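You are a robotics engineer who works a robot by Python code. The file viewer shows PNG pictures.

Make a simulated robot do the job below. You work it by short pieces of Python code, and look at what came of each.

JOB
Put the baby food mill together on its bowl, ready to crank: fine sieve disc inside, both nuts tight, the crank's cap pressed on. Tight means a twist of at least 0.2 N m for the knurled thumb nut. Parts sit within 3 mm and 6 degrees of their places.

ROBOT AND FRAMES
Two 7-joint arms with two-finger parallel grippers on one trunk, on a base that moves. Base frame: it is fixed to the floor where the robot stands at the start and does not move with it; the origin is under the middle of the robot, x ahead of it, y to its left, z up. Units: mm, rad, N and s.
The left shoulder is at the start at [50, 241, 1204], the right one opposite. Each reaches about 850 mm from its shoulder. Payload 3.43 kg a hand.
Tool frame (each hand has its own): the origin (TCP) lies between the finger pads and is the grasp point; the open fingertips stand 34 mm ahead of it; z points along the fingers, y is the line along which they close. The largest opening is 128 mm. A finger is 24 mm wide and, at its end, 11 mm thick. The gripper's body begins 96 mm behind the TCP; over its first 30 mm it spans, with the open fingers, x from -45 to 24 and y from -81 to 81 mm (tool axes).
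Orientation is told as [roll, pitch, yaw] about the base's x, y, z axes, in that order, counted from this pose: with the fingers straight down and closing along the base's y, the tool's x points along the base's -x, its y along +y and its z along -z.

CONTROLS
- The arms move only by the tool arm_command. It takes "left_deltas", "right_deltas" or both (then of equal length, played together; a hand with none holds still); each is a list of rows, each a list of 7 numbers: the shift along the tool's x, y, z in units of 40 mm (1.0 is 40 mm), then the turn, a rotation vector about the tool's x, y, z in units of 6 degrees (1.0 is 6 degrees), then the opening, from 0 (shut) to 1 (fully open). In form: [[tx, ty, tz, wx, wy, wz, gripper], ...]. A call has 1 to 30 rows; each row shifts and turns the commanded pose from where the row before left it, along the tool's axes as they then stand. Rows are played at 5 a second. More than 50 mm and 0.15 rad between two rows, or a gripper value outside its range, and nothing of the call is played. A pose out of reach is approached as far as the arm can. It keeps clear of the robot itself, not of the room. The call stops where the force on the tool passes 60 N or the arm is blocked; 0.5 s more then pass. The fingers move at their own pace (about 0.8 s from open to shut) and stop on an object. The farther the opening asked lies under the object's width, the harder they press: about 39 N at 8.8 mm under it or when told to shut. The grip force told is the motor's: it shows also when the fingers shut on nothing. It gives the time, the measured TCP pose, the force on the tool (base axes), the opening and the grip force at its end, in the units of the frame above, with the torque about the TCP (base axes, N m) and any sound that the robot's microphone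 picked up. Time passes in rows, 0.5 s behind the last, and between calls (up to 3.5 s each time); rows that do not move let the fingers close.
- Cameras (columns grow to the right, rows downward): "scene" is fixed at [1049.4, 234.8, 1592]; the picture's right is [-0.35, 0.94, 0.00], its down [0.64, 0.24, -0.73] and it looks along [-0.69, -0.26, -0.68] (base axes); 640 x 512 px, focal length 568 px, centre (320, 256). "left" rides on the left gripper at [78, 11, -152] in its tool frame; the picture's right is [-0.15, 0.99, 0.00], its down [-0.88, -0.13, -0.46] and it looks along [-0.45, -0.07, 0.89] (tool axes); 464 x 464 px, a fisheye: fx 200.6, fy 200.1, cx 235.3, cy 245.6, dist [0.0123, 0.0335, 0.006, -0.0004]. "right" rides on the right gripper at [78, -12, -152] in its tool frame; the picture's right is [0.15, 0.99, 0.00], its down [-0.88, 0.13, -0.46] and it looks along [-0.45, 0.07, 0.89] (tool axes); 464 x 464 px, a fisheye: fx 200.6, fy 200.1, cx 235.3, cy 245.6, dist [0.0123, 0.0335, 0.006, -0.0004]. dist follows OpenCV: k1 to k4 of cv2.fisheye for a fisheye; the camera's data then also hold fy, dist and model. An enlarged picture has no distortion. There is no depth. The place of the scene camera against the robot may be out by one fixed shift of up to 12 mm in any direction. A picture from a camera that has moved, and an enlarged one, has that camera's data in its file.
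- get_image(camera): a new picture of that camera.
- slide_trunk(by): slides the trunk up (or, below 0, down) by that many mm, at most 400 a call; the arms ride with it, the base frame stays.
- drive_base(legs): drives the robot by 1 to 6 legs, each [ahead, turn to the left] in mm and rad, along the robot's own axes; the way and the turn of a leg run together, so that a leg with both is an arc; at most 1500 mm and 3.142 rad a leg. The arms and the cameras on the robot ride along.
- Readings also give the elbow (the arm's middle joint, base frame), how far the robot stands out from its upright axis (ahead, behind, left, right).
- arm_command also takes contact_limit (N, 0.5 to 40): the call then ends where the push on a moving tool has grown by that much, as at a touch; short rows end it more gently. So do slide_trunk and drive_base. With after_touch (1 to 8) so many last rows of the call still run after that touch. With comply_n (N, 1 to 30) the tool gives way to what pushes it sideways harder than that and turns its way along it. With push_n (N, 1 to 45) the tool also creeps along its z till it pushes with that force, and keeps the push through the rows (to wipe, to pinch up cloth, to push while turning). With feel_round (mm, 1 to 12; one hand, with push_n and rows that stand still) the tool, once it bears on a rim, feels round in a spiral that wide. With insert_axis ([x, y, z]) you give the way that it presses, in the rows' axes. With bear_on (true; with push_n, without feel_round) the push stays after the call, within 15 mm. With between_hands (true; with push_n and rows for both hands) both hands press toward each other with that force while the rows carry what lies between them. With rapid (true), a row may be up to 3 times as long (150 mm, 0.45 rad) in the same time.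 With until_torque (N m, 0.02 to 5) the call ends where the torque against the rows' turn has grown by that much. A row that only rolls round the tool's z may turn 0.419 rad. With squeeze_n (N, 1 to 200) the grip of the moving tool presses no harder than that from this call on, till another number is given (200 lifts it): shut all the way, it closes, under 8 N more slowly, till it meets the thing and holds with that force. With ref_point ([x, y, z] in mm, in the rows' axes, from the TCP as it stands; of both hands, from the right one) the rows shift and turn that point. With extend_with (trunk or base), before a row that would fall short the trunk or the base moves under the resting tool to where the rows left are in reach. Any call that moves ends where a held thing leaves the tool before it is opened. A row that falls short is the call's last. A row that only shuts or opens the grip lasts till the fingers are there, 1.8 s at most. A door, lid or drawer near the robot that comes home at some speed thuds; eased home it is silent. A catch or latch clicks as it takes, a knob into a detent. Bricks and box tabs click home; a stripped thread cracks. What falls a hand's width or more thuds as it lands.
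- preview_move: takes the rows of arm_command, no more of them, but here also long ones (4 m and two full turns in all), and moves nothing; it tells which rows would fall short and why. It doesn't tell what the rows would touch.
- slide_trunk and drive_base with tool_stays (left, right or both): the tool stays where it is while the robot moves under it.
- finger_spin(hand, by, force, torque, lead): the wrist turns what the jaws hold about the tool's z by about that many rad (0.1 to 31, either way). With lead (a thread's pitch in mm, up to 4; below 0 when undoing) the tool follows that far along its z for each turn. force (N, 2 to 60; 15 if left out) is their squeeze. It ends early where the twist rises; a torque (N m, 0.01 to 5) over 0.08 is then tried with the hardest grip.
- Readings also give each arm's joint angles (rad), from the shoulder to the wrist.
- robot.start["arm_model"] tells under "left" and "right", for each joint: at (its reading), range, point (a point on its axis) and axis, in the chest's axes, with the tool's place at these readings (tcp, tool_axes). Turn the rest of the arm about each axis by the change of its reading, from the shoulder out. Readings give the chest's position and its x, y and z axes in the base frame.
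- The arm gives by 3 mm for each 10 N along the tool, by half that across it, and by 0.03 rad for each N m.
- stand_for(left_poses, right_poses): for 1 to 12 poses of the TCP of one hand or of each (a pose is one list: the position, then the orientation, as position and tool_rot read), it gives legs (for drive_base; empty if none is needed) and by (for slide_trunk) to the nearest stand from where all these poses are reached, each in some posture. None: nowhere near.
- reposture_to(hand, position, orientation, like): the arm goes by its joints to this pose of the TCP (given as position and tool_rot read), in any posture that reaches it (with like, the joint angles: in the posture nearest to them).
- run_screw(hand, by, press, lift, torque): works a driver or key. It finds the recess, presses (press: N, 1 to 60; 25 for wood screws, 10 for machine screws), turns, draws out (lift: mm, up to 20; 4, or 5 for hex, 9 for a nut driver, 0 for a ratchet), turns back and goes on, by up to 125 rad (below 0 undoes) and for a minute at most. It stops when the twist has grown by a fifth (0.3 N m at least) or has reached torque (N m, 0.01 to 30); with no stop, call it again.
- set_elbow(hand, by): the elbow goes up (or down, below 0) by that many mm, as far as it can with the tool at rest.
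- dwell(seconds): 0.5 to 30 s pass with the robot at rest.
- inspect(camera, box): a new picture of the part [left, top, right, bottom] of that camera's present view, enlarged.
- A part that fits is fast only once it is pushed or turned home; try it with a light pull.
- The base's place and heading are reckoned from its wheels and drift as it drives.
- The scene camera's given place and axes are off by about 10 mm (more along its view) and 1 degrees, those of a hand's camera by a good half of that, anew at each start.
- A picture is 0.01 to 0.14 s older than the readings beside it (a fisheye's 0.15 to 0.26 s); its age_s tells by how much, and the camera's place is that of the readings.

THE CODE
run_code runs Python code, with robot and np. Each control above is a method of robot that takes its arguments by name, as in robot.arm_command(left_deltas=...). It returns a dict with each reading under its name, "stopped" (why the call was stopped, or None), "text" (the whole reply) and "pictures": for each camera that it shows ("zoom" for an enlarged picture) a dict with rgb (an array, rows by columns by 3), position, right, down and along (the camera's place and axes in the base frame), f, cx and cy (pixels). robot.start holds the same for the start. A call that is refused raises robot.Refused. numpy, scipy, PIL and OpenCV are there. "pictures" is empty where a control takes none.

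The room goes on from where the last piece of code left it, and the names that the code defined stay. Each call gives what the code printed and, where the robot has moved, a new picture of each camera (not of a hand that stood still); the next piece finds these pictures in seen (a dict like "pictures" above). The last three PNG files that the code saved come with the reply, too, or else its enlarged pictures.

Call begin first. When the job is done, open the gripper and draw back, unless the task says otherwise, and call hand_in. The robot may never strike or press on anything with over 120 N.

Request:
begin()

```text
The code runs in /workdir/runs/start0.
t: 0.0
left_position: [335.4, 164.3, 1136.3]
left_tool_rot: [-0.002, -0.001, 0.001]
left_wrist_force: [-0.5, -0.8, -1.2]
left_torque: [-0.01, 0.03, 0.02]
left_opening: 127.9
left_gripper_force: 0.0
left_joint angles: [2.1, 0.792, -1.567, 2.094, -1.056, 1.705, -1.799]
left_elbow: [251.0, 449.3, 1321.0]
right_position: [293.2, -84.6, 1190.6]
right_tool_rot: [0.0, 0.0, 0.0]
right_wrist_force: [-0.2, 0.1, -0.4]
right_torque: [0.0, 0.01, 0.01]
right_opening: 127.8
right_gripper_force: 0.1
right_joint angles: [2.089, 0.506, -1.323, 1.991, 2.206, -1.803, 1.62]
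right_elbow: [290.0, -372.9, 1344.8]
trunk travel left (down, up): [-375.0, 26.0]
robot x, y, heading: [-2.8, 0.8, 0.0]
stands out: [380.0, 280.0, 506.0, 437.0]
chest position: [0.7, -0.2, 1204.3]
chest axes: [[1.0, 0.0, 0.0], [0.0, 1.0, 0.0], [0.0, 0.0, 1.0]]
at 0 s; pictures: scene, right, left
```

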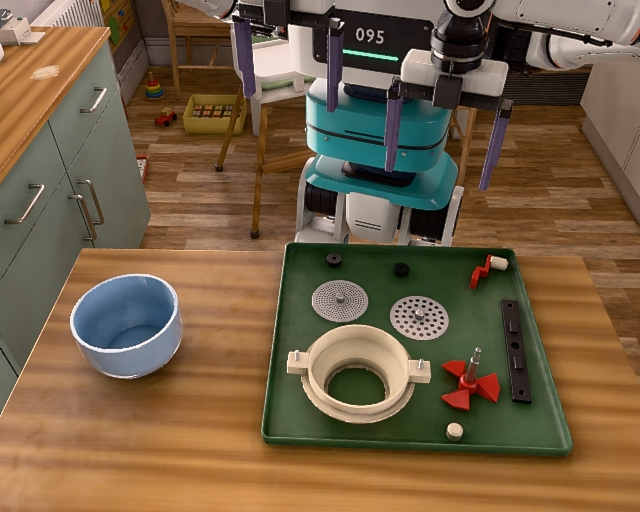

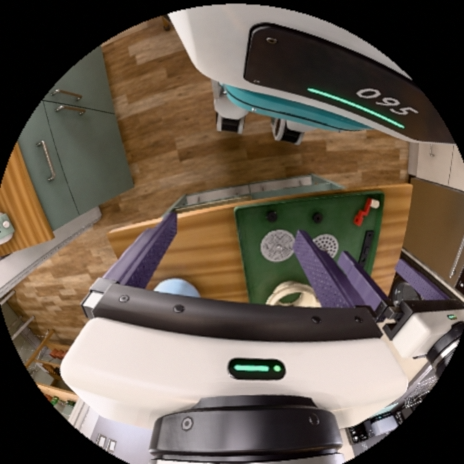

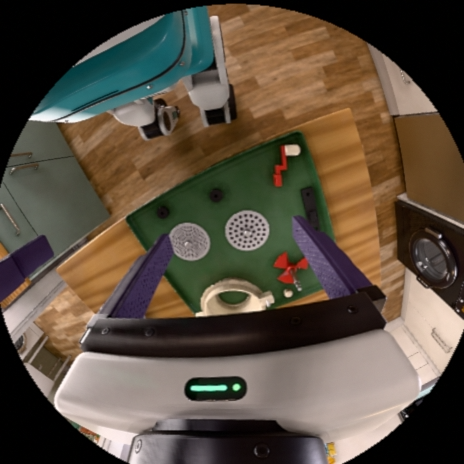

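```python
from PIL import Image
print({k:(v if k not in ('pictures','text') else None) for k,v in robot.start.items()})
for k,v in robot.start['pictures'].items():
    print(k,{a:b for a,b in v.items() if a!='rgb'})
a=robot.inspect(camera='scene',box=[275,300,445,436])
b=robot.inspect(camera='scene',box=[410,320,560,450])
c=robot.inspect(camera='scene',box=[400,240,540,352])
print(a['text'])
print({k:v for k,v in a['pictures']['zoom'].items() if k!='rgb'}, a['pictures']['zoom']['rgb'].shape)
```

```text
{'stopped': None, 'text': None, 't': 0.0, 'left_position': [335.4, 164.3, 1136.3], 'left_tool_rot': [-0.002, -0.001, 0.001], 'left_wrist_force': [-0.5, -0.8, -1.2], 'left_torque': [-0.01, 0.03, 0.02], 'left_opening': 127.9, 'left_gripper_force': 0.0, 'left_joint angles': [2.1, 0.792, -1.567, 2.094, -1.056, 1.705, -1.799], 'left_elbow': [251.0, 449.3, 1321.0], 'right_position': [293.2, -84.6, 1190.6], 'right_tool_rot': [0.0, 0.0, 0.0], 'right_wrist_force': [-0.2, 0.1, -0.4], 'right_torque': [0.0, 0.01, 0.01], 'right_opening': 127.8, 'right_gripper_force': 0.1, 'right_joint angles': [2.089, 0.506, -1.323, 1.991, 2.206, -1.803, 1.62], 'right_elbow': [290.0, -372.9, 1344.8], 'trunk travel left (down, up)': [-375.0, 26.0], 'robot x, y, heading': [-2.8, 0.8, 0.0], 'stands out': [380.0, 280.0, 506.0, 437.0], 'chest position': [0.7, -0.2, 1204.3], 'chest axes': [[1.0, 0.0, 0.0], [0.0, 1.0, 0.0], [0.0, 0.0, 1.0]], 'pictures': None, 'arm_model': {'left': {'at': [2.09928, 0.79168, -1.56765, 2.09422, -1.05627, 1.70588, -1.79978], 'range': [[-1.15192, 2.96706], [-0.40143, 2.56563], [-2.56563, 2.56563], [0.03491, 2.51327], [-2.86234, 2.86234], [-2.00713, 2.00713], [-3.00197, 3.00197]], 'point': [[50.0, 176.7, 0.0], [50.0, 241.1, 0.0], [106.4, 307.3, 32.9], [250.4, 447.7, 117.1], [288.8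, 360.4, 139.9], [335.2, 163.7, 167.6], [335.2, 163.6, 112.6]], 'axis': [[0.0, -1.0, 0.0], [-0.5042, 0.0, 0.8636], [-0.6069, -0.7115, -0.3543], [0.5062, -0.0023, -0.8624], [-0.2274, 0.9643, -0.136], [0.9733, 0.2295, 0.0], [-0.0003, 0.0013, 1.0]], 'slides': [False, False, False, False, False, False, False], 'tcp': [335.3, 163.4, -68.4], 'tool_axes': [[-1.0, -0.0025, -0.0003], [-0.0025, 1.0, -0.0013], [0.0003, -0.0013, -1.0]]}, 'right': {'at': [2.08951, 0.50632, -1.32331, 1.99142, 2.20662, -1.80258, 1.62054], 'range': [[-1.15192, 2.96706], [-0.40143, 2.56563], [-2.56563, 2.56563], [0.03491, 2.51327], [-2.86234, 2.86234], [-2.00713, 2.00713], [-3.00197, 3.00197]], 'point': [[50.0, -176.8, 0.0], [50.0, -241.2, 0.0], [120.6, -286.2, 40.3], [291.2, -374.5, 143.3], [302.8, -283.1, 177.0], [292.9, -84.8, 223.9], [292.9, -84.8, 168.9]], 'axis': [[0.0, -1.0, 0.0], [0.4958, 0.0, -0.8684], [0.7595, -0.4849, 0.4336], [-0.5838, -0.2143, 0.7831], [-0.0483, 0.972, 0.2299], [0.9988, 0.0497, -0.0001], [-0.0001, 0.0002, -1.0]], 'slides': [False, False, False, False, False, False, False], 'tcp': [292.9, -84.8, -12.1], 'tool_axes': [[-1.0, 0.0, 0.0001], [0.0, 1.0, 0.0002], [-0.0001, 0.0002, -1.0]]}}}
scene {'position': array([1049.4,  234.8, 1592. ]), 'right': array([-0.3505,  0.9366,  0.    ]), 'down': array([ 0.6374,  0.2386, -0.7326]), 'along': array([-0.6862, -0.2568, -0.6806]), 'f': 568.0, 'cx': 320.0, 'cy': 256.0, 'age_s': 0.042}
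right {'position': array([ 216.3,  -94.8, 1345.3]), 'right': array([-0.1459,  0.9893,  0.0015]), 'down': array([0.8803, 0.1291, 0.4565]), 'along': array([ 0.4515,  0.0679, -0.8897]), 'f': 200.6, 'cx': 235.3, 'cy': 245.6, 'fy': 200.1, 'dist': array([ 0.0123,  0.0335,  0.006 , -0.0004]), 'model': 'fisheye', 'age_s': 0.225}
left {'position': array([ 257.6,  174.2, 1286.8]), 'right': array([ 1.437e-01,  9.896e-01, -3.000e-04]), 'down': array([ 0.88  , -0.1277,  0.4574]), 'along': array([ 0.4526, -0.066 , -0.8893]), 'f': 200.6, 'cx': 235.3, 'cy': 245.6, 'fy': 200.1, 'dist': array([ 0.0123,  0.0335,  0.006 , -0.0004]), 'model': 'fisheye', 'age_s': 0.238}
3.76 times; it has an f, cx and cy of its own
{'position': array([1049.4,  234.8, 1592. ]), 'right': array([-0.3505,  0.9366,  0.    ]), 'down': array([ 0.6374,  0.2386, -0.7326]), 'along': array([-0.6862, -0.2568, -0.6806]), 'f': 2138.4, 'cx': 169.4, 'cy': -165.6, 'age_s': 0.042} (512, 640, 3)
at 0 s; pictures: 002_zoom.png, 003_zoom.png, 004_zoom.png
```

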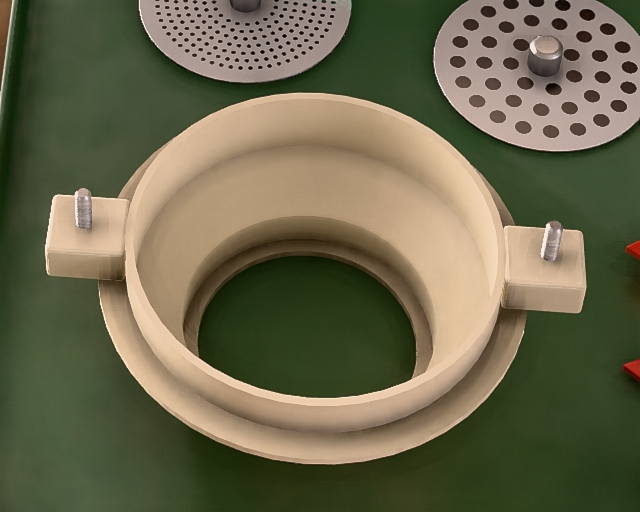

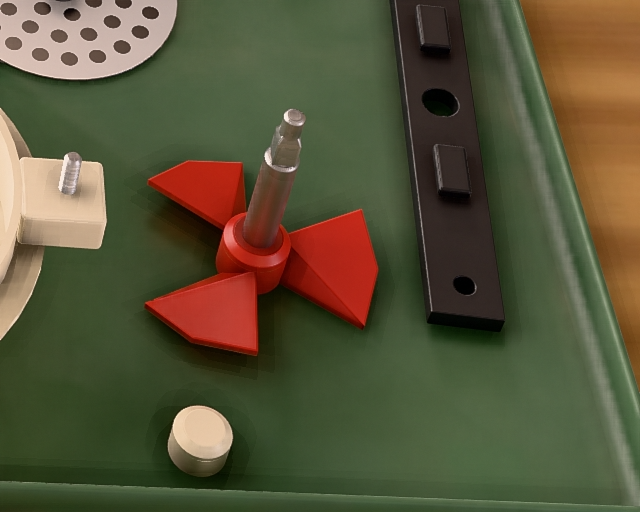

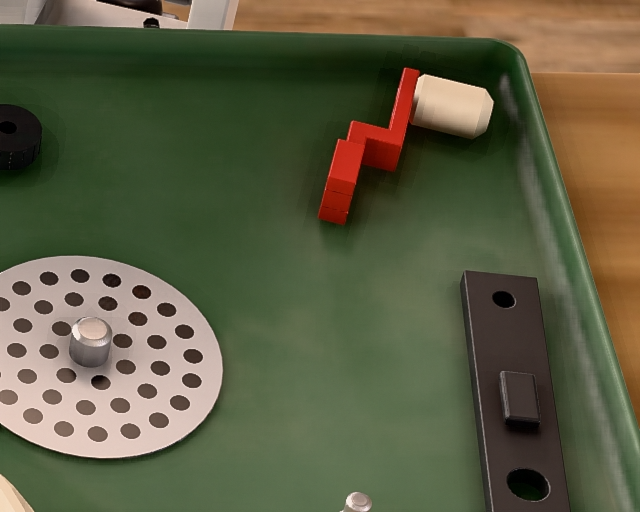

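```python
Z={}
Z['body']=a['pictures']['zoom'];Z['rotor']=b['pictures']['zoom'];Z['crank']=c['pictures']['zoom']
Z['bowl']=robot.inspect(camera='scene',box=[50,265,200,385])['pictures']['zoom']
Z['nuts']=robot.inspect(camera='scene',box=[300,240,425,340])['pictures']['zoom']
Z['shaft']=robot.inspect(camera='scene',box=[435,338,515,402])['pictures']['zoom']
```

```text
at 0 s; pictures: 005_zoom.png, 006_zoom.png, 007_zoom.png
```

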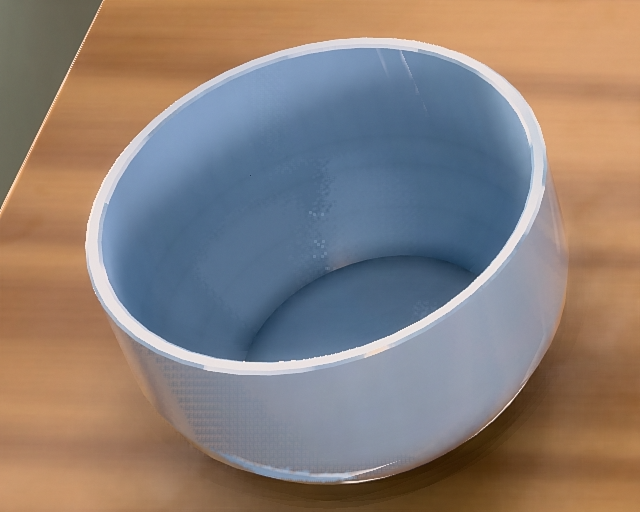

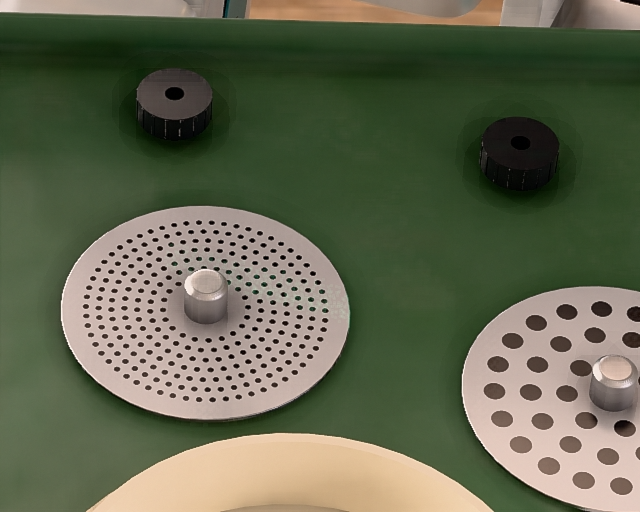

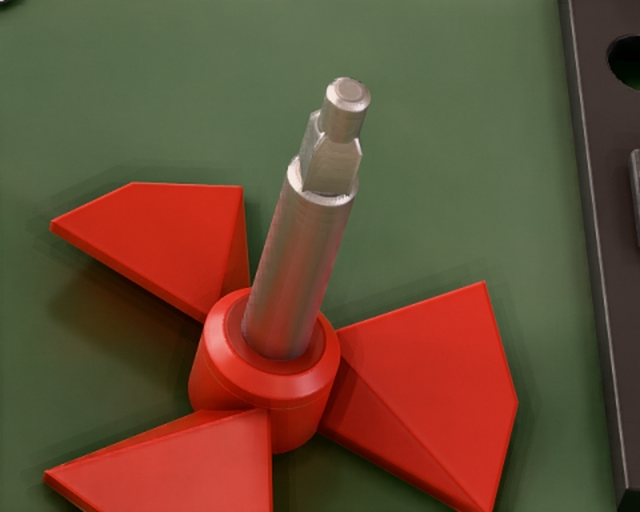

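```python
Z['l1']=robot.inspect(camera='left',box=[250,130,330,210])['pictures']['zoom']
Z['l2']=robot.inspect(camera='left',box=[140,170,280,310])['pictures']['zoom']
Z['crank2']=robot.inspect(camera='scene',box=[455,245,525,301])['pictures']['zoom']
```

```text
at 0 s; pictures: 008_zoom.png, 009_zoom.png, 010_zoom.png
```

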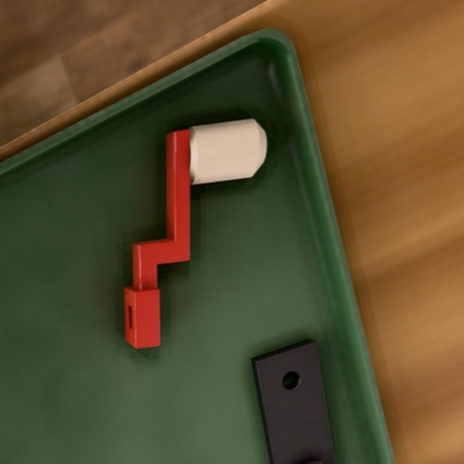

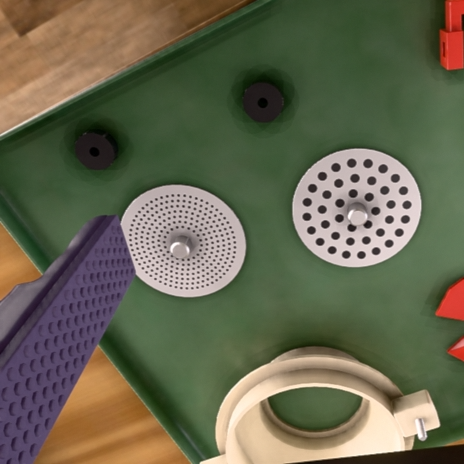

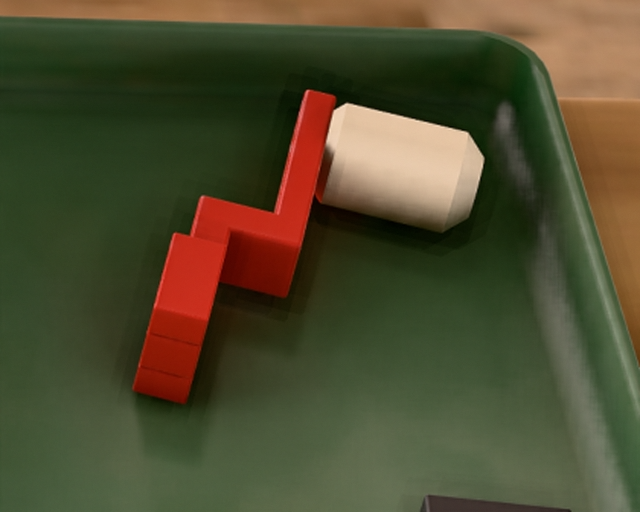

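```python
import cv2, os
from scipy.spatial.transform import Rotation as Rot
from scipy.optimize import least_squares
np.set_printoptions(precision=2,suppress=True,linewidth=160)
R0=np.diag([-1.,1,-1])
def rpy2R(r): return Rot.from_euler('xyz',r).as_matrix()@R0
def R2rpy(R): return Rot.from_matrix(R@R0.T).as_euler('xyz')
def camR(c): 
    M=np.array([c['right'],c['down'],c['along']],float).T
    u,s,vt=np.linalg.svd(M); return u@vt
def ray(c,uv):
    x=(uv[0]-c['cx'])/c['f']; y=(uv[1]-c['cy'])/c.get('fy',c['f'])
    if c.get('model')=='fisheye':
        td=np.hypot(x,y); k=c['dist']; t=td
        for i in range(20):
            t-= (t*(1+k[0]*t**2+k[1]*t**4+k[2]*t**6+k[3]*t**8)-td)/(1+3*k[0]*t**2+5*k[1]*t**4+7*k[2]*t**6+9*k[3]*t**8)
        d=np.array([x/td*np.sin(t),y/td*np.sin(t),np.cos(t)])
    else: d=np.array([x,y,1.])
    d=camR(c)@d
    return np.array(c['position'],float),d/np.linalg.norm(d)
def proj(c,P):
    P=np.atleast_2d(np.array(P,float)); q=(P-c['position'])@camR(c)
    if c.get('model')=='fisheye':
        r=np.hypot(q[:,0],q[:,1])+1e-12; t=np.arctan2(r,q[:,2]); k=c['dist']
        td=t*(1+k[0]*t**2+k[1]*t**4+k[2]*t**6+k[3]*t**8)
        return np.c_[c['cx']+c['f']*td*q[:,0]/r, c['cy']+c['fy']*td*q[:,1]/r]
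    return np.c_[c['cx']+c['f']*q[:,0]/q[:,2], c['cy']+c.get('fy',c['f'])*q[:,1]/q[:,2]]
def tri(*obs):
    A=np.zeros((3,3));b=np.zeros(3);rs=[]
    for c,uv in obs:
        o,d=ray(c,uv);M=np.eye(3)-np.outer(d,d);A+=M;b+=M@o;rs.append((o,M))
    P=np.linalg.solve(A,b)
    return P,np.array([np.linalg.norm(M@(P-o)) for o,M in rs])
def onz(c,uv,z):
    o,d=ray(c,uv); return o+d*(z-o[2])/d[2]
print('nut1',tri((Z['nuts'],(174,93)),(Z['l2'],(94,152))))
print('nut2',tri((Z['nuts'],(520,142)),(Z['l2'],(262,103))))
print('fine pin',tri((Z['nuts'],(205,280)),(Z['l2'],(179,251))))
print('coarse pin',tri((Z['nuts'],(615,368)),(Z['l2'],(358,216))))
print('stud L',tri((Z['body'],(554,226)),(Z['l2'],(423,436))))
print('bridge hole',tri((Z['crank'],(503,299)),(Z['l1'],(291,380))))
S=robot.start['pictures']
print('nut1',tri((Z['nuts'],(174,93)),(Z['l2'],(94,152)),(S['right'],(271,216))))
```

```text
nut1 (array([355.57,   4.02, 905.87]), array([2.83, 2.83]))
nut2 (array([339.16, 122.04, 908.58]), array([2.51, 2.51]))
fine pin (array([435.7 ,  42.52, 906.9 ]), array([2.23, 2.23]))
coarse pin (array([426.38, 174.44, 907.76]), array([1.68, 1.68]))
stud L (array([570.9 , 201.36, 975.63]), array([0.35, 0.35]))
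bridge hole (array([358.58, 306.66, 904.78]), array([0.52, 0.52]))
nut1 (array([353.58,   6.02, 906.32]), array([4.94, 2.21, 4.74]))
at 0 s; pictures: none, as the robot has not moved
```

```python
for n,uv,z in [('bowl rim',(125,312),975),('body',(358,367),965),('cap',(454,429),910),('rotor hub',(468,385),905),('bridge mid',(515,346),903),('crank hub',(474,282),905),('knob',(499,263),905)]:
    print(n,onz(S['scene'],uv,z))
print('shaft top',tri((Z['shaft'],(348,90)),(S['left'],(301,292))))
ST=dict(robot.start)
GR={'left':1.0,'right':1.0}
def upd(r):
    global ST
    for k,v in r.items():
        if k not in('pictures',): ST[k]=v
    return r
def pose(h): return np.array(ST[h+'_position'],float), rpy2R(ST[h+'_tool_rot'])
def show(h,r=None):
    r=r or ST
    print(h,'t',r.get('t'),'p',r[h+'_position'],'rot',np.degrees(r[h+'_tool_rot']),'F',r[h+'_wrist_force'],'T',r[h+'_torque'],'op',r[h+'_opening'],'gf',r[h+'_gripper_force'],'stop',r.get('stopped'))
def mkrows(p0,Ra,p1,Rb,g,step=30,astep=0.12,nmin=1):
    rv=Rot.from_matrix(Ra.T@Rb).as_rotvec(); d=np.array(p1,float)-p0
    n=max(nmin,int(np.ceil(np.linalg.norm(d)/step)),int(np.ceil(np.linalg.norm(rv)/astep)))
    rows=[];R=Ra.copy();dR=Rot.from_rotvec(rv/n).as_matrix()
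    for i in range(n):
        rows.append([float(x) for x in list(R.T@d/n/40)+list(np.degrees(rv/n)/6)+[g]]); R=R@dR
    return rows
def cmd(h,rows,**kw):
    r=upd(robot.arm_command(**{h+'_deltas':rows},**kw)); GR[h]=rows[-1][6]; return r
def goto(h,p=None,R=None,g=None,step=30,astep=0.12,quiet=False,nmin=1,**kw):
    p0,Ra=pose(h)
    if p is None:p=p0
    if R is None:R=Ra
    if np.shape(R)==(3,):R=rpy2R(np.radians(R))
    if g is None:g=GR[h]
    rows=mkrows(p0,Ra,p,R,g,step,astep,nmin)
    for i in range(0,len(rows),30):
        r=cmd(h,rows[i:i+30],**kw)
        if r['stopped']:break
    if not quiet or r['stopped']: show(h,r)
    return r
def prev(h,p,R):
    p0,Ra=pose(h)
    if np.shape(R)==(3,):R=rpy2R(np.radians(R))
    rows=mkrows(p0,Ra,p,R,GR[h],60,0.3)
    return robot.preview_move(**{h+'_deltas':rows[:30]})['text']
print(prev('left',[450,170,1080],[0,0,0]))
r=goto('left',[450,170,1080],[0,0,0]); print(r['text'])
```

```text
bowl rim [ 637.17 -219.89  975.  ]
body [604.1  122.53 965.  ]
cap [615.7  262.59 910.  ]
rotor hub [536.18 268.4  905.  ]
bridge mid [439.26 323.48 903.  ]
crank hub [325.95 242.55 905.  ]
knob [263.63 275.94 905.  ]
shaft top (array([535.16, 268.32, 985.91]), array([0.45, 0.45]))
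every row is in reach
left t 1.5 p [450.1, 169.1, 1077.9] rot [-0.11  0.23  0.11] F [0.1, 0.4, -0.5] T [0.0, -0.05, -0.01] op 127.9 gf 0.1 stop None
t: 1.5
left_position: [450.1, 169.1, 1077.9]
left_tool_rot: [-0.002, 0.004, 0.002]
left_wrist_force: [0.1, 0.4, -0.5]
left_torque: [0.0, -0.05, -0.01]
left_opening: 127.9
left_gripper_force: 0.1
left_joint angles: [1.913, 0.684, -1.672, 1.754, -1.286, 1.637, -2.073]
left_elbow: [287.8, 421.4, 1289.4]
right_position: [293.1, -84.6, 1190.6]
right_tool_rot: [0.0, 0.0, 0.0]
right_wrist_force: [-0.6, 0.4, 0.4]
right_torque: [0.02, 0.02, -0.01]
right_opening: 127.8
right_gripper_force: 0.0
right_joint angles: [2.086, 0.508, -1.326, 1.997, 2.203, -1.799, 1.621]
right_elbow: [291.2, -375.6, 1348.2]
left joints allow a turn about the tool's z of: [0.873, -5.411]
trunk travel left (down, up): [-375.0, 26.0]
robot x, y, heading: [-2.8, 0.8, 0.0]
stands out: [496.0, 280.0, 485.0, 437.0]
chest position: [-0.6, -0.7, 1207.5]
chest axes: [[1.0, 0.0, 0.0001], [0.0, 1.0, 0.0], [-0.0001, 0.0, 1.0]]
at 2 s; pictures: scene, left
```

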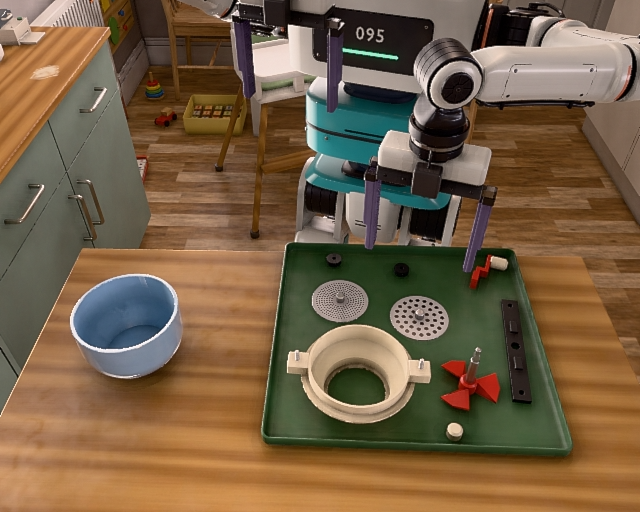

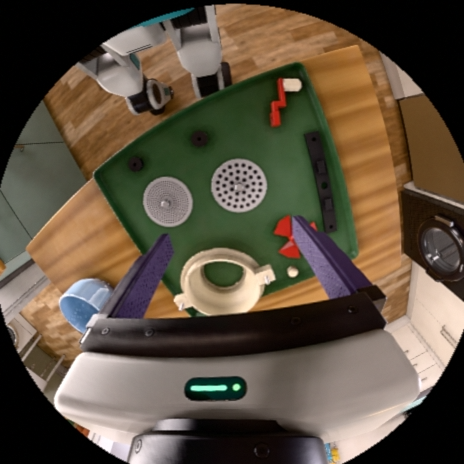

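```python
sc=S['scene']
for n,uv,z in [('edge R',(82,249),890),('edge L',(580,257),890),('edge R far',(0,413),890),('edge L far',(640,378),890),('cab corner floor',(150,215),100),('cab2 floor',(135,248),100),('cab top corner',(109,28),890),('cab top 2',(0,183),890),('chair leg',(255,236),0),('chair leg2',(219,170),0),('wheel R',(305,240),60),('wheel L',(445,244),60),('left cab',(583,135),0),('left cab',(640,200),0)]:
    print(n,onz(sc,uv,z))
print(robot.stand_for(right_poses=[[637,-220,1000,0,0,0],[637,-220,1150,0,0,0]])['text'])
print(robot.stand_for(left_poses=[[637,-220,1000,0,0,0],[637,-220,1150,0,0,0],[615,262,930,0,0,0],[440,323,930,0,0,0],[326,242,930,0,0,0]])['text'])
print(prev('right',[637,-220,1100],[0,0,0]))
_=robot.inspect(camera='left',box=[20,0,300,280])
_=robot.inspect(camera='right',box=[60,0,380,320])
```

```text
edge R [ 477.46 -446.89  890.  ]
edge L [178.96 412.22 890.  ]
edge R far [ 800.98 -336.32  890.  ]
edge L far [423.82 504.63 890.  ]
cab corner floor [ -441.53 -1082.71   100.  ]
cab2 floor [ -243.82 -1023.25   100.  ]
cab top corner [ -425.05 -1037.38   890.  ]
cab top 2 [ 366.35 -740.87  890.  ]
chair leg [-575.9 -670.5   -0. ]
chair leg2 [ -963.68 -1049.14     0.  ]
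wheel R [-563.62 -434.3    60.  ]
wheel L [-739.78  106.46   60.  ]
left cab [-1937.97   617.36     0.  ]
left cab [-1427.43   882.03     0.  ]
legs: [[75.0, 0.0], [0.0, 0.262]]
by: 0.0
legs: [[0.0, -0.983], [270.4, 0.0], [0.0, 0.721]]
by: 0.0
every row is in reach
at 2 s; pictures: scene, 017_zoom.png, 018_zoom.png
```

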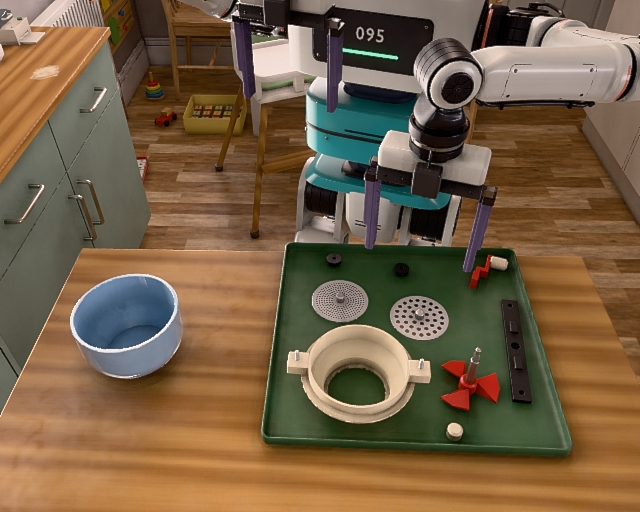

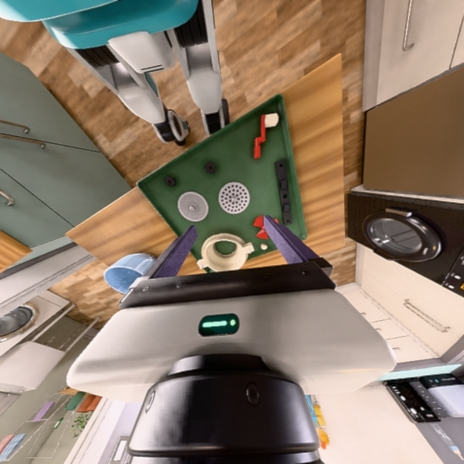

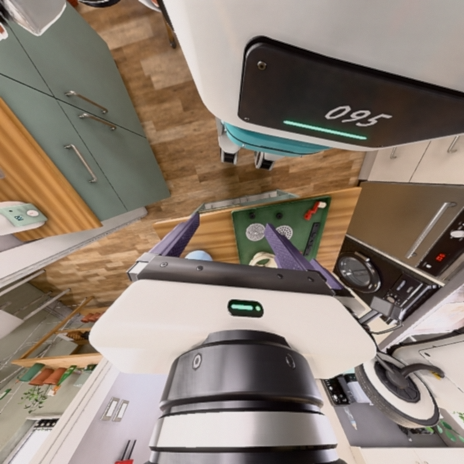

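```python
def look(cam,P,half,name=None):
    # enlarged picture about world point P, half width in mm
    if cam=='scene': c=S['scene']
    else:
        c=dict(NOM[cam]); p,R=pose(cam)
        c.update(position=p+R@c['position'],right=R@c['right'],down=R@c['down'],along=R@c['along'])
    uv=proj(c,P)[0]; d=np.linalg.norm(np.array(P)-c['position']); hp=c['f']*half/d
    if cam=='scene': box=[uv[0]-hp*1.25,uv[1]-hp,uv[0]+hp*1.25,uv[1]+hp]
    else: box=[uv[0]-hp,uv[1]-hp,uv[0]+hp,uv[1]+hp]
    r=robot.inspect(camera=cam,box=[int(round(x)) for x in box]); z=dict(r['pictures']['zoom']); z['cam']=cam
    if cam!='scene':
        z['tp'],z['tR']=pose(cam)
    if name: Z[name]=z
    return z
NOM={}
for h in ('left','right'):
    c=S[h]; p=np.array(robot.start[h+'_position']); R=rpy2R(robot.start[h+'_tool_rot'])
    NOM[h]={k:v for k,v in c.items() if k!='rgb'}
    NOM[h].update(position=R.T@(c['position']-p),right=R.T@c['right'],down=R.T@c['down'],along=R.T@c['along'])
    print(NOM[h])
Pc=np.array([426.4,174.4,897])
CAL=[]
def calview(h,P,dist,rpy,off=(0,0,0),half=55):
    R=rpy2R(np.radians(rpy)); p=P-R@np.array([0,0,dist])+off
    r=goto(h,p,R,quiet=True); upd(robot.dwell(seconds=0.5)); z=look(h,P,half); 
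    print(rpy,pose(h)[0], np.degrees(ST[h+'_tool_rot']), z['tR'].T@(z['position']-z['tp']))
    return z
CAL.append(calview('left',Pc,150,[0,0,0]))
CAL.append(calview('left',Pc,160,[0,0,45]))
CAL.append(calview('left',Pc,160,[0,0,-40]))
```

```text
{'position': array([  77.64,    9.68, -150.6 ]), 'right': array([-0.14,  0.99, -0.  ]), 'down': array([-0.88, -0.13, -0.46]), 'along': array([-0.45, -0.06,  0.89]), 'f': 200.6, 'cx': 235.3, 'cy': 245.6, 'fy': 200.1, 'dist': array([ 0.01,  0.03,  0.01, -0.  ]), 'model': 'fisheye', 'age_s': 0.238}
{'position': array([  76.9,  -10.2, -154.7]), 'right': array([ 0.15,  0.99, -0.  ]), 'down': array([-0.88,  0.13, -0.46]), 'along': array([-0.45,  0.07,  0.89]), 'f': 200.6, 'cx': 235.3, 'cy': 245.6, 'fy': 200.1, 'dist': array([ 0.01,  0.03,  0.01, -0.  ]), 'model': 'fisheye', 'age_s': 0.225}
[0, 0, 0] [ 424.6  174.1 1047.7] [-0.23  0.    0.23] [  77.75   11.8  -153.35]
[0, 0, 45] [ 427.9  174.  1055.7] [ 0.11 -0.34 44.81] [  79.44   10.78 -153.66]
[0, 0, -40] [ 425.4  175.1 1057.4] [  0.23  -0.11 -40.11] [  76.94   12.69 -154.2 ]
at 9 s; pictures: scene, left, 022_zoom.png, 025_zoom.png, 028_zoom.png
```

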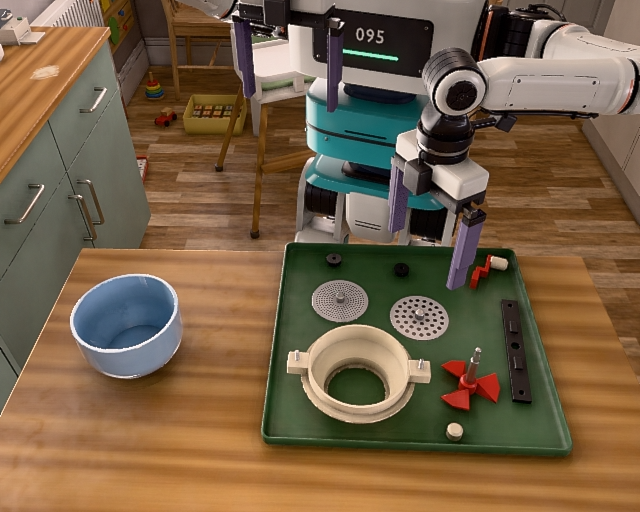

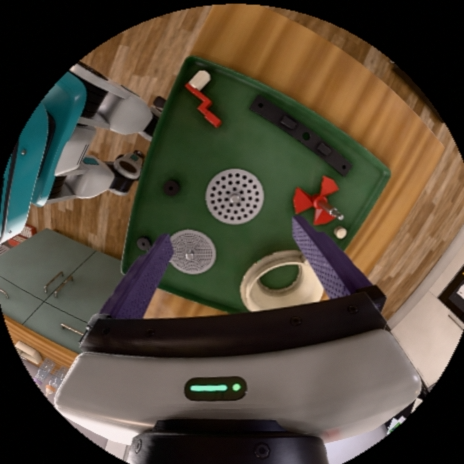

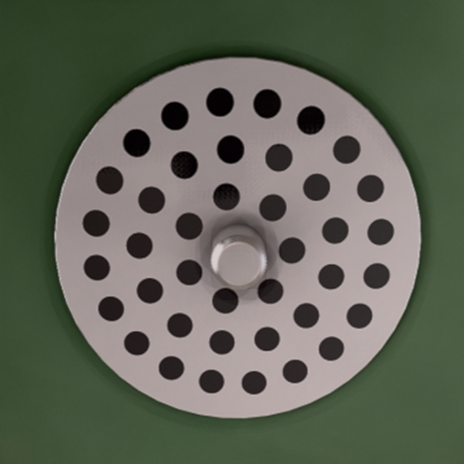

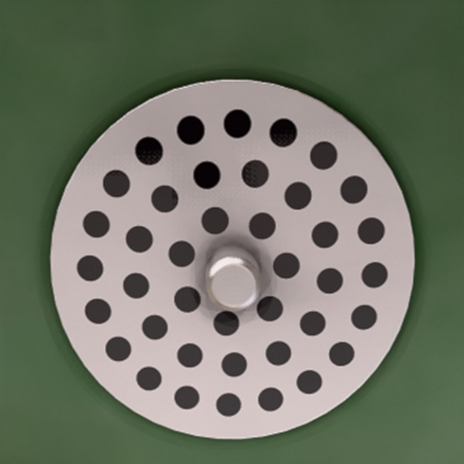

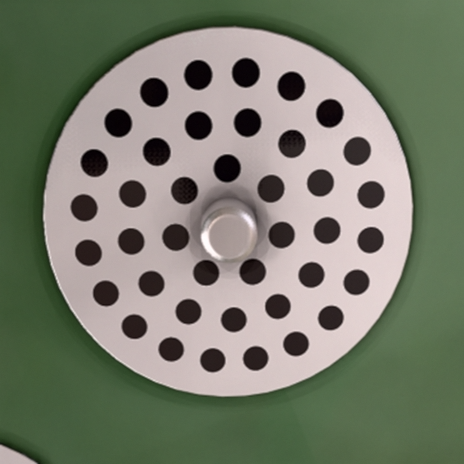

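```python
for dist,rpy in [(160,[0,0,-90]),(160,[0,0,-140]),(170,[20,0,-90]),(170,[-20,0,-60]),(170,[-20,0,0]),(170,[20,0,0]),(170,[0,-25,0]),(170,[0,20,0]),(90,[0,0,0])]:
    CAL.append(calview('left',Pc,dist,rpy))
print(ST['left_joint angles'])
```

```text
[0, 0, -90] [ 425.8  175.5 1057.1] [ -0.29  -0.06 -59.64] [  75.72   11.57 -153.04]
[0, 0, -140] [ 425.8  175.5 1057.2] [ -0.34  -0.11 -59.59] [  75.77   11.5  -153.02]
[20, 0, -90] [ 424.9  176.  1058.2] [  0.29  -0.17 -60.16] [  77.38    9.78 -150.99]
[-20, 0, -60] [ 424.9  175.9 1058.2] [  0.29  -0.17 -60.16] [  77.41    9.91 -150.99]
[-20, 0, 0] [ 425.9  232.5 1056.3] [-20.23  -0.06   0.23] [  78.61    9.56 -153.44]
[20, 0, 0] [ 425.9  116.8 1054.6] [20.23 -0.11 -0.23] [  78.53   10.93 -154.08]
[0, -25, 0] [ 356.2  173.5 1052.9] [  0.   -24.81   0.29] [  77.56   11.18 -154.06]
[0, 20, 0] [ 484.   174.5 1057.4] [ 0.   19.94 -0.23] [  77.87   10.52 -153.55]
[0, 0, 0] [426.7 173.1 984.7] [-0.29  0.    0.29] [  76.94   11.12 -153.26]
[1.752, 0.756, -1.733, 1.918, -1.457, 1.489, -1.99]
at 24 s; pictures: scene, left, 050_zoom.png, 053_zoom.png, 056_zoom.png
```

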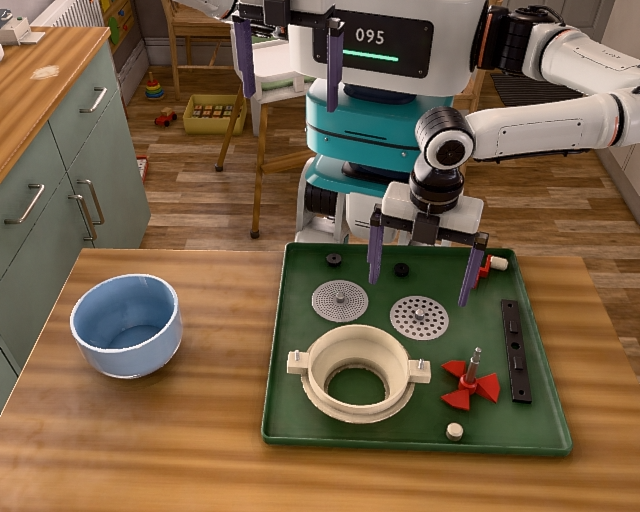

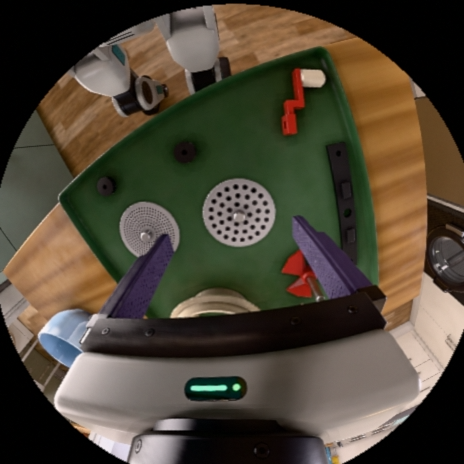

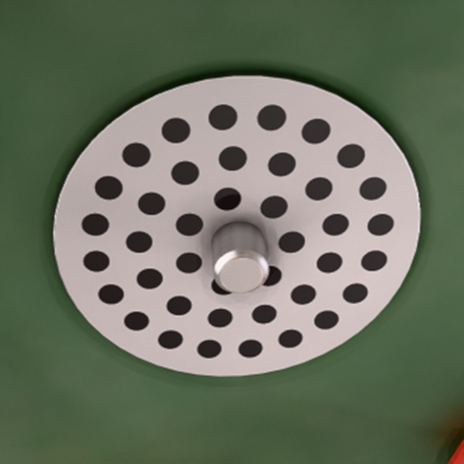

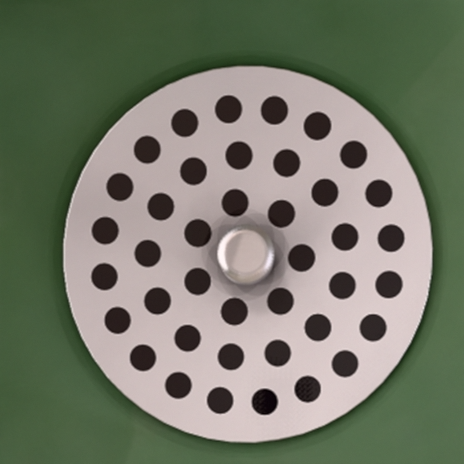

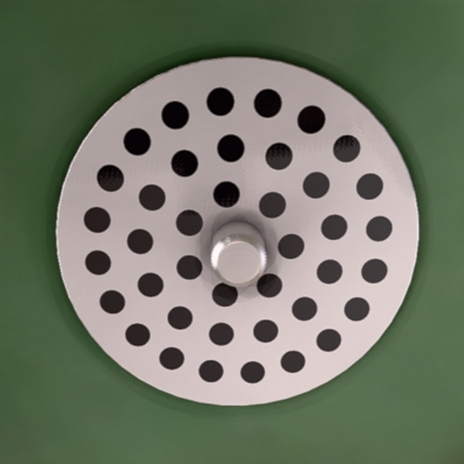

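```python
def goto(h,p=None,R=None,g=None,step=30,astep=0.12,quiet=False,nmin=1,**kw):
    p0,Ra=pose(h)
    if p is None:p=p0
    if R is None:R=Ra
    if np.shape(R)==(3,):R=rpy2R(np.radians(R))
    if g is None:g=GR[h]
    rows=mkrows(p0,Ra,p,R,g,step,astep,nmin)
    for i in range(0,len(rows),30):
        r=cmd(h,rows[i:i+30],**kw)
        if r['stopped']:break
    p1,R1=pose(h); e=np.linalg.norm(p1-p); ea=np.degrees(np.linalg.norm(Rot.from_matrix(R1.T@R).as_rotvec()))
    if not quiet or r['stopped']: show(h,r)
    if (e>5 or ea>2) and not r['stopped']: print('!! off by',round(e,1),round(ea,1),[l for l in r['text'].split('\n') if not l.startswith(('left_','right_','chest','t:','robot x','stands'))])
    return r
for dist,rpy in [(160,[0,0,90]),(160,[0,0,135]),(160,[0,0,178]),(160,[0,0,90]),(160,[0,0,20])]:
    CAL.append(calview('left',Pc,dist,rpy))
def blobs(z):
    g=cv2.cvtColor(z['rgb'],cv2.COLOR_RGB2GRAY).astype(np.float32)
    rr=z['rgb'][...,0].astype(np.float32)
    m=(rr>105).astype(np.uint8)
    n,l,st,ce=cv2.connectedComponentsWithStats(m); i=1+np.argmax(st[1:,4]); disc=(l==i).astype(np.uint8)
    n,l,st,ce=cv2.connectedComponentsWithStats(1-disc); out=[]
    for i in range(1,n):
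        x,y,w,hh,a=st[i]
        if 200<a<900 and 0.7<a/(w*hh)<0.86 and 0.6<w/hh<1.7: out.append(ce[i]+0.5)
    return np.array(out)
for z in CAL:
    z['b']=blobs(z); P=np.array([onz(z,u,895) for u in z['b']]); 
    c0=P.mean(0)
    rr=np.linalg.norm(P-c0,axis=1); o=P[rr>rr.max()*0.8]
    f=least_squares(lambda q:np.hypot(o[:,0]-q[0],o[:,1]-q[1])-q[2],[c0[0],c0[1],33]).x
    d=P[:,:2]-f[:2]; z['rr']=np.hypot(*d.T); z['an']=np.arctan2(d[:,1],d[:,0]); 
    ph=[np.degrees(np.angle(np.exp(1j*n*z['an'][(z['rr']>a)&(z['rr']<b)]).mean())/n) for n,a,b in [(7,0,18),(13,18,28.5),(19,28.5,50)]]
    print(len(P),f,np.array(ph))
```

```text
[0, 0, 90] [ 425.2  173.6 1059. ] [ 0.23 -0.17 89.73] [  77.5    12.34 -152.59]
[0, 0, 135] [ 427.9  176.9 1057.6] [ -0.29   0.   135.33] [  75.51   12.62 -152.06]
[0, 0, 178] [ 426.1  173.4 1056.8] [ -0.06   0.17 178.02] [  77.12   12.   -152.58]
[0, 0, 90] [ 425.3  175.3 1056.7] [ 0.29  0.29 90.13] [  77.94   12.63 -152.15]
[0, 0, 20] [ 427.4  172.6 1056.3] [ 0.06 -0.06 19.6 ] [  78.27   12.15 -153.57]
40 [428.91 177.08  36.22] [-21.65   9.99   5.16]
40 [431.79 179.09  36.26] [-21.61  10.     1.59]
40 [425.07 178.03  36.32] [-21.69   9.98   6.07]
40 [422.06 177.25  36.14] [-21.57  10.09   7.67]
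40 [421.95 177.19  36.14] [-21.61  10.06   8.12]
40 [419.91 178.27  36.01] [-21.65  10.     8.18]
40 [420.89 178.6   36.  ] [-21.7    9.95   8.16]
40 [428.55 176.67  36.73] [-21.7    9.97   3.89]
40 [428.26 175.34  35.83] [-21.64  10.02   5.59]
38 [428.43 178.19  36.43] [-21.67   9.97   5.53]
40 [430.2  176.76  36.15] [-21.45  10.19   5.66]
40 [429.5  177.21  35.97] [-21.64  10.03   4.81]
40 [431.57 185.43  36.21] [-21.59  10.02  -0.17]
40 [427.65 191.61  36.18] [-21.64  10.03  -2.25]
40 [423.7  189.78  36.28] [-21.66   9.99  -4.98]
40 [431.59 185.94  36.13] [-21.56  10.14   0.34]
40 [431.51 178.14  36.31] [-21.54  10.1    3.67]
at 39 s; pictures: scene, left, 066_zoom.png, 069_zoom.png, 072_zoom.png
```

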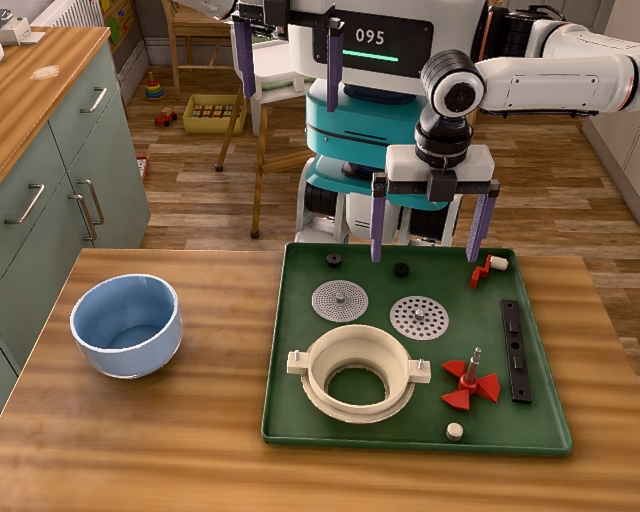

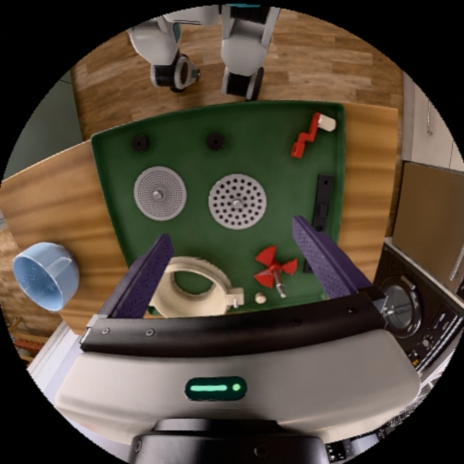

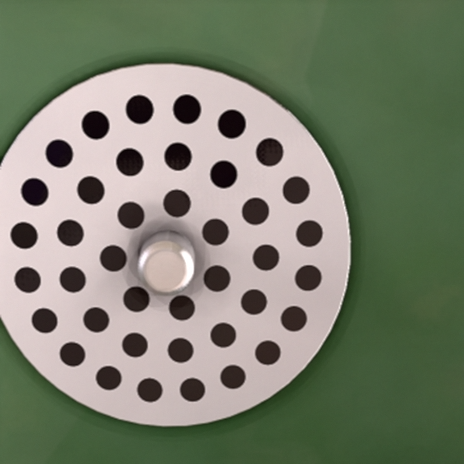

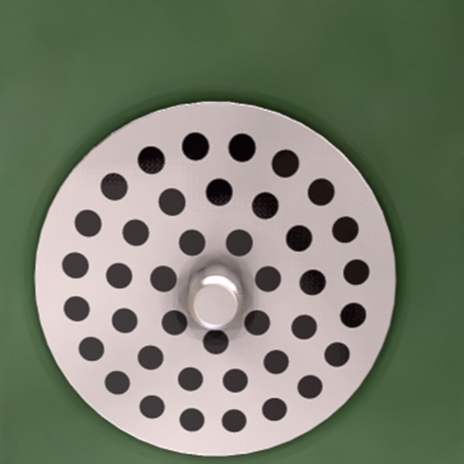

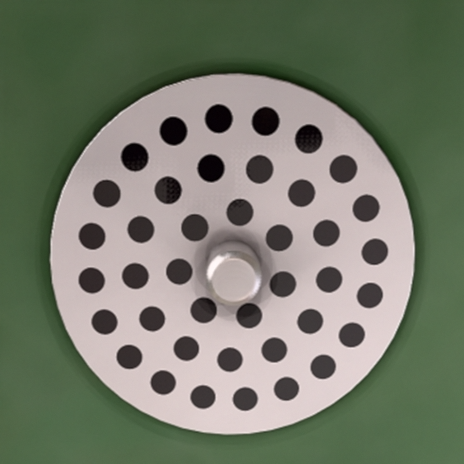

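```python
RINGS=[(7,0,18,-21.65),(13,18,28.5,10.0),(20,28.5,50,None)]
def assign(views):
    ph3=np.degrees(np.angle(np.exp(20j*views[0]['an'][views[0]['rr']>28.5]).mean())/20)
    for z in views:
        ids=[]
        for r_,a_ in zip(z['rr'],z['an']):
            k=0 if r_<18 else 1 if r_<28.5 else 2
            n=RINGS[k][0]; ph=np.radians(RINGS[k][3] if k<2 else ph3)
            ids.append((k,np.round((a_-ph)/(2*np.pi/n))*2*np.pi/n))
        z['ids']=np.array(ids)
    return ph3
def corr(z,q):
    c=dict(z); dR=z['tR']@Rot.from_rotvec(q[3:6]).as_matrix()@z['tR'].T
    c['position']=z['position']+z['tR']@q[:3]
    for k in('right','down','along'): c[k]=dR@z[k]
    return c
def fitcal(views,c0=(426,180,895)):
    ph3=assign(views)
    def res(q,per=False):
        out=[]
        for z in views:
            k=z['ids'][:,0].astype(int); a=z['ids'][:,1]+q[12:15][k]; r=q[9:12][k]
            P=np.c_[q[6]+r*np.cos(a),q[7]+r*np.sin(a),np.full(len(a),q[8])]
            c=corr(z,q); e=(proj(c,P)-z['b'])/c['f']*np.linalg.norm(c['position']-q[6:9])
            out.append(e)
        if per: return out
        o=[]
        for e in out:
            m=e.mean(0); o+= [m/0.8,((e-m)/0.4).ravel()/2]
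        return np.concatenate(o+[q[:3]/6,q[3:6]/0.012])
    q0=np.r_[np.zeros(6),c0,12,24,36,np.radians([-21.65,10,ph3])]
    f=least_squares(res,q0); q=f.x
    sd=np.sqrt(np.diag(np.linalg.inv(f.jac.T@f.jac)))
    print('dt',q[:3],'dr',np.degrees(q[3:6]),'disc',q[6:12]); print('sd',sd[:3],np.degrees(sd[3:6]),sd[6:9])
    for e in res(q,True): print(e.mean(0),(e-e.mean(0)).std().round(3))
    return q
qL=fitcal(CAL)
```

```text
dt [ 5.61  3.45 -1.54] dr [-0.49 -0.26 -0.3 ] disc [425.74 183.53 892.01  13.87  25.32  36.77]
sd [1.67 1.62 3.84] [0.25 0.24 0.58] [0.23 0.24 1.  ]
[-0.05 -0.3 ] 0.033
[1.09 1.48] 0.12
[-1.92  0.2 ] 0.098
[-0.18 -0.58] 0.076
[-0.03 -0.58] 0.074
[1.45 1.13] 0.073
[0.37 1.08] 0.079
[0.9  0.61] 0.146
[ 0.04 -0.42] 0.055
[-1.41 -0.24] 0.059
[ 0.02 -0.76] 0.035
[ 0.29 -0.92] 0.091
[-0.55  0.83] 0.05
[ 0.48 -1.69] 0.103
[0.01 0.56] 0.07
[-0.55  0.35] 0.043
[ 0.32 -0.89] 0.052
at 39 s; pictures: none, as the robot has not moved
```

```python
Q={'left':qL[:6].copy(),'right':np.zeros(6)}
NOM['left']['position']=np.array([78,11,-152.]);NOM['right']['position']=np.array([78,-12,-152.])
def camnow(h):
    c=dict(NOM[h]); p,R=pose(h); q=Q[h]; dR=Rot.from_rotvec(q[3:6]).as_matrix()
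    c.update(position=p+R@(c['position']+q[:3]),right=R@dR@c['right'],down=R@dR@c['down'],along=R@dR@c['along']); return c
def look(cam,P,half,name=None):
    c=S['scene'] if cam=='scene' else camnow(cam)
    uv=proj(c,P)[0]; d=np.linalg.norm(np.array(P)-c['position']); hp=c['f']*half/d
    if cam=='scene': box=[uv[0]-hp*1.25,uv[1]-hp,uv[0]+hp*1.25,uv[1]+hp]
    else: box=[uv[0]-hp,uv[1]-hp,uv[0]+hp,uv[1]+hp]
    box=[int(round(x)) for x in box]
    r=robot.inspect(camera=cam,box=box); z=dict(r['pictures']['zoom']); z['cam']=cam; z['box']=box
    if cam!='scene':
        z['tp'],z['tR']=pose(cam); raw=dict(z); z=corr(z,Q[cam]); z['raw']={k:v for k,v in raw.items() if k!='rgb'}
    if name: Z[name]=z
    return z
def settle(s=0.5): return upd(robot.dwell(seconds=s))
def draw(z,items,fn,scale=2):
    im=cv2.resize(z['rgb'],None,fx=scale,fy=scale,interpolation=cv2.INTER_CUBIC)
    for it in items:
        uv=proj(z,it)*scale-0.5
        if len(uv)==1: cv2.drawMarker(im,tuple(int(round(x)) for x in uv[0]),(0,255,255),cv2.MARKER_CROSS,12,1)
        else: cv2.polylines(im,[np.round(uv*16).astype(np.int32)],False,(0,255,255),1,cv2.LINE_AA,4)
    Image.fromarray(im).save(fn)
def circ(c,r,n=90,R=np.eye(3)):
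    a=np.linspace(0,2*np.pi,n); return np.array(c)+np.c_[r*np.cos(a),r*np.sin(a),0*a]@R.T
def grid(z,fn,scale=2):
    im=cv2.resize(z['rgb'],None,fx=scale,fy=scale,interpolation=cv2.INTER_CUBIC)
    Image.fromarray(im).save(fn)
Pk=np.array([295,262,902.])
goto('left',[340,262,1000],[0,0,0]); settle(); look('left',Pk,60,'ck1')
goto('left',[300,270,1000],[0,0,90]); settle(); look('left',Pk,60,'ck2')
goto('left',[320,230,990],[0,0,90]); settle(); look('left',Pk,60,'ck3')
```

```text
left t 40.5 p [340.9, 262.3, 1001.0] rot [ 0.29 -0.23 -0.06] F [-0.4, 0.2, 0.0] T [0.03, 0.02, 0.02] op 127.9 gf 0.1 stop None
left t 44.1 p [299.5, 270.2, 1001.6] rot [ 0.    0.06 90.13] F [-0.3, 0.4, 0.2] T [0.0, 0.02, 0.03] op 127.9 gf 0.1 stop None
left t 45.5 p [317.0, 230.4, 988.4] rot [ 0.17  0.23 89.95] F [-0.3, -0.1, 0.1] T [-0.02, 0.01, 0.0] op 127.9 gf 0.1 stop None
at 46 s; pictures: scene, left, 076_zoom.png, 079_zoom.png, 082_zoom.png
```

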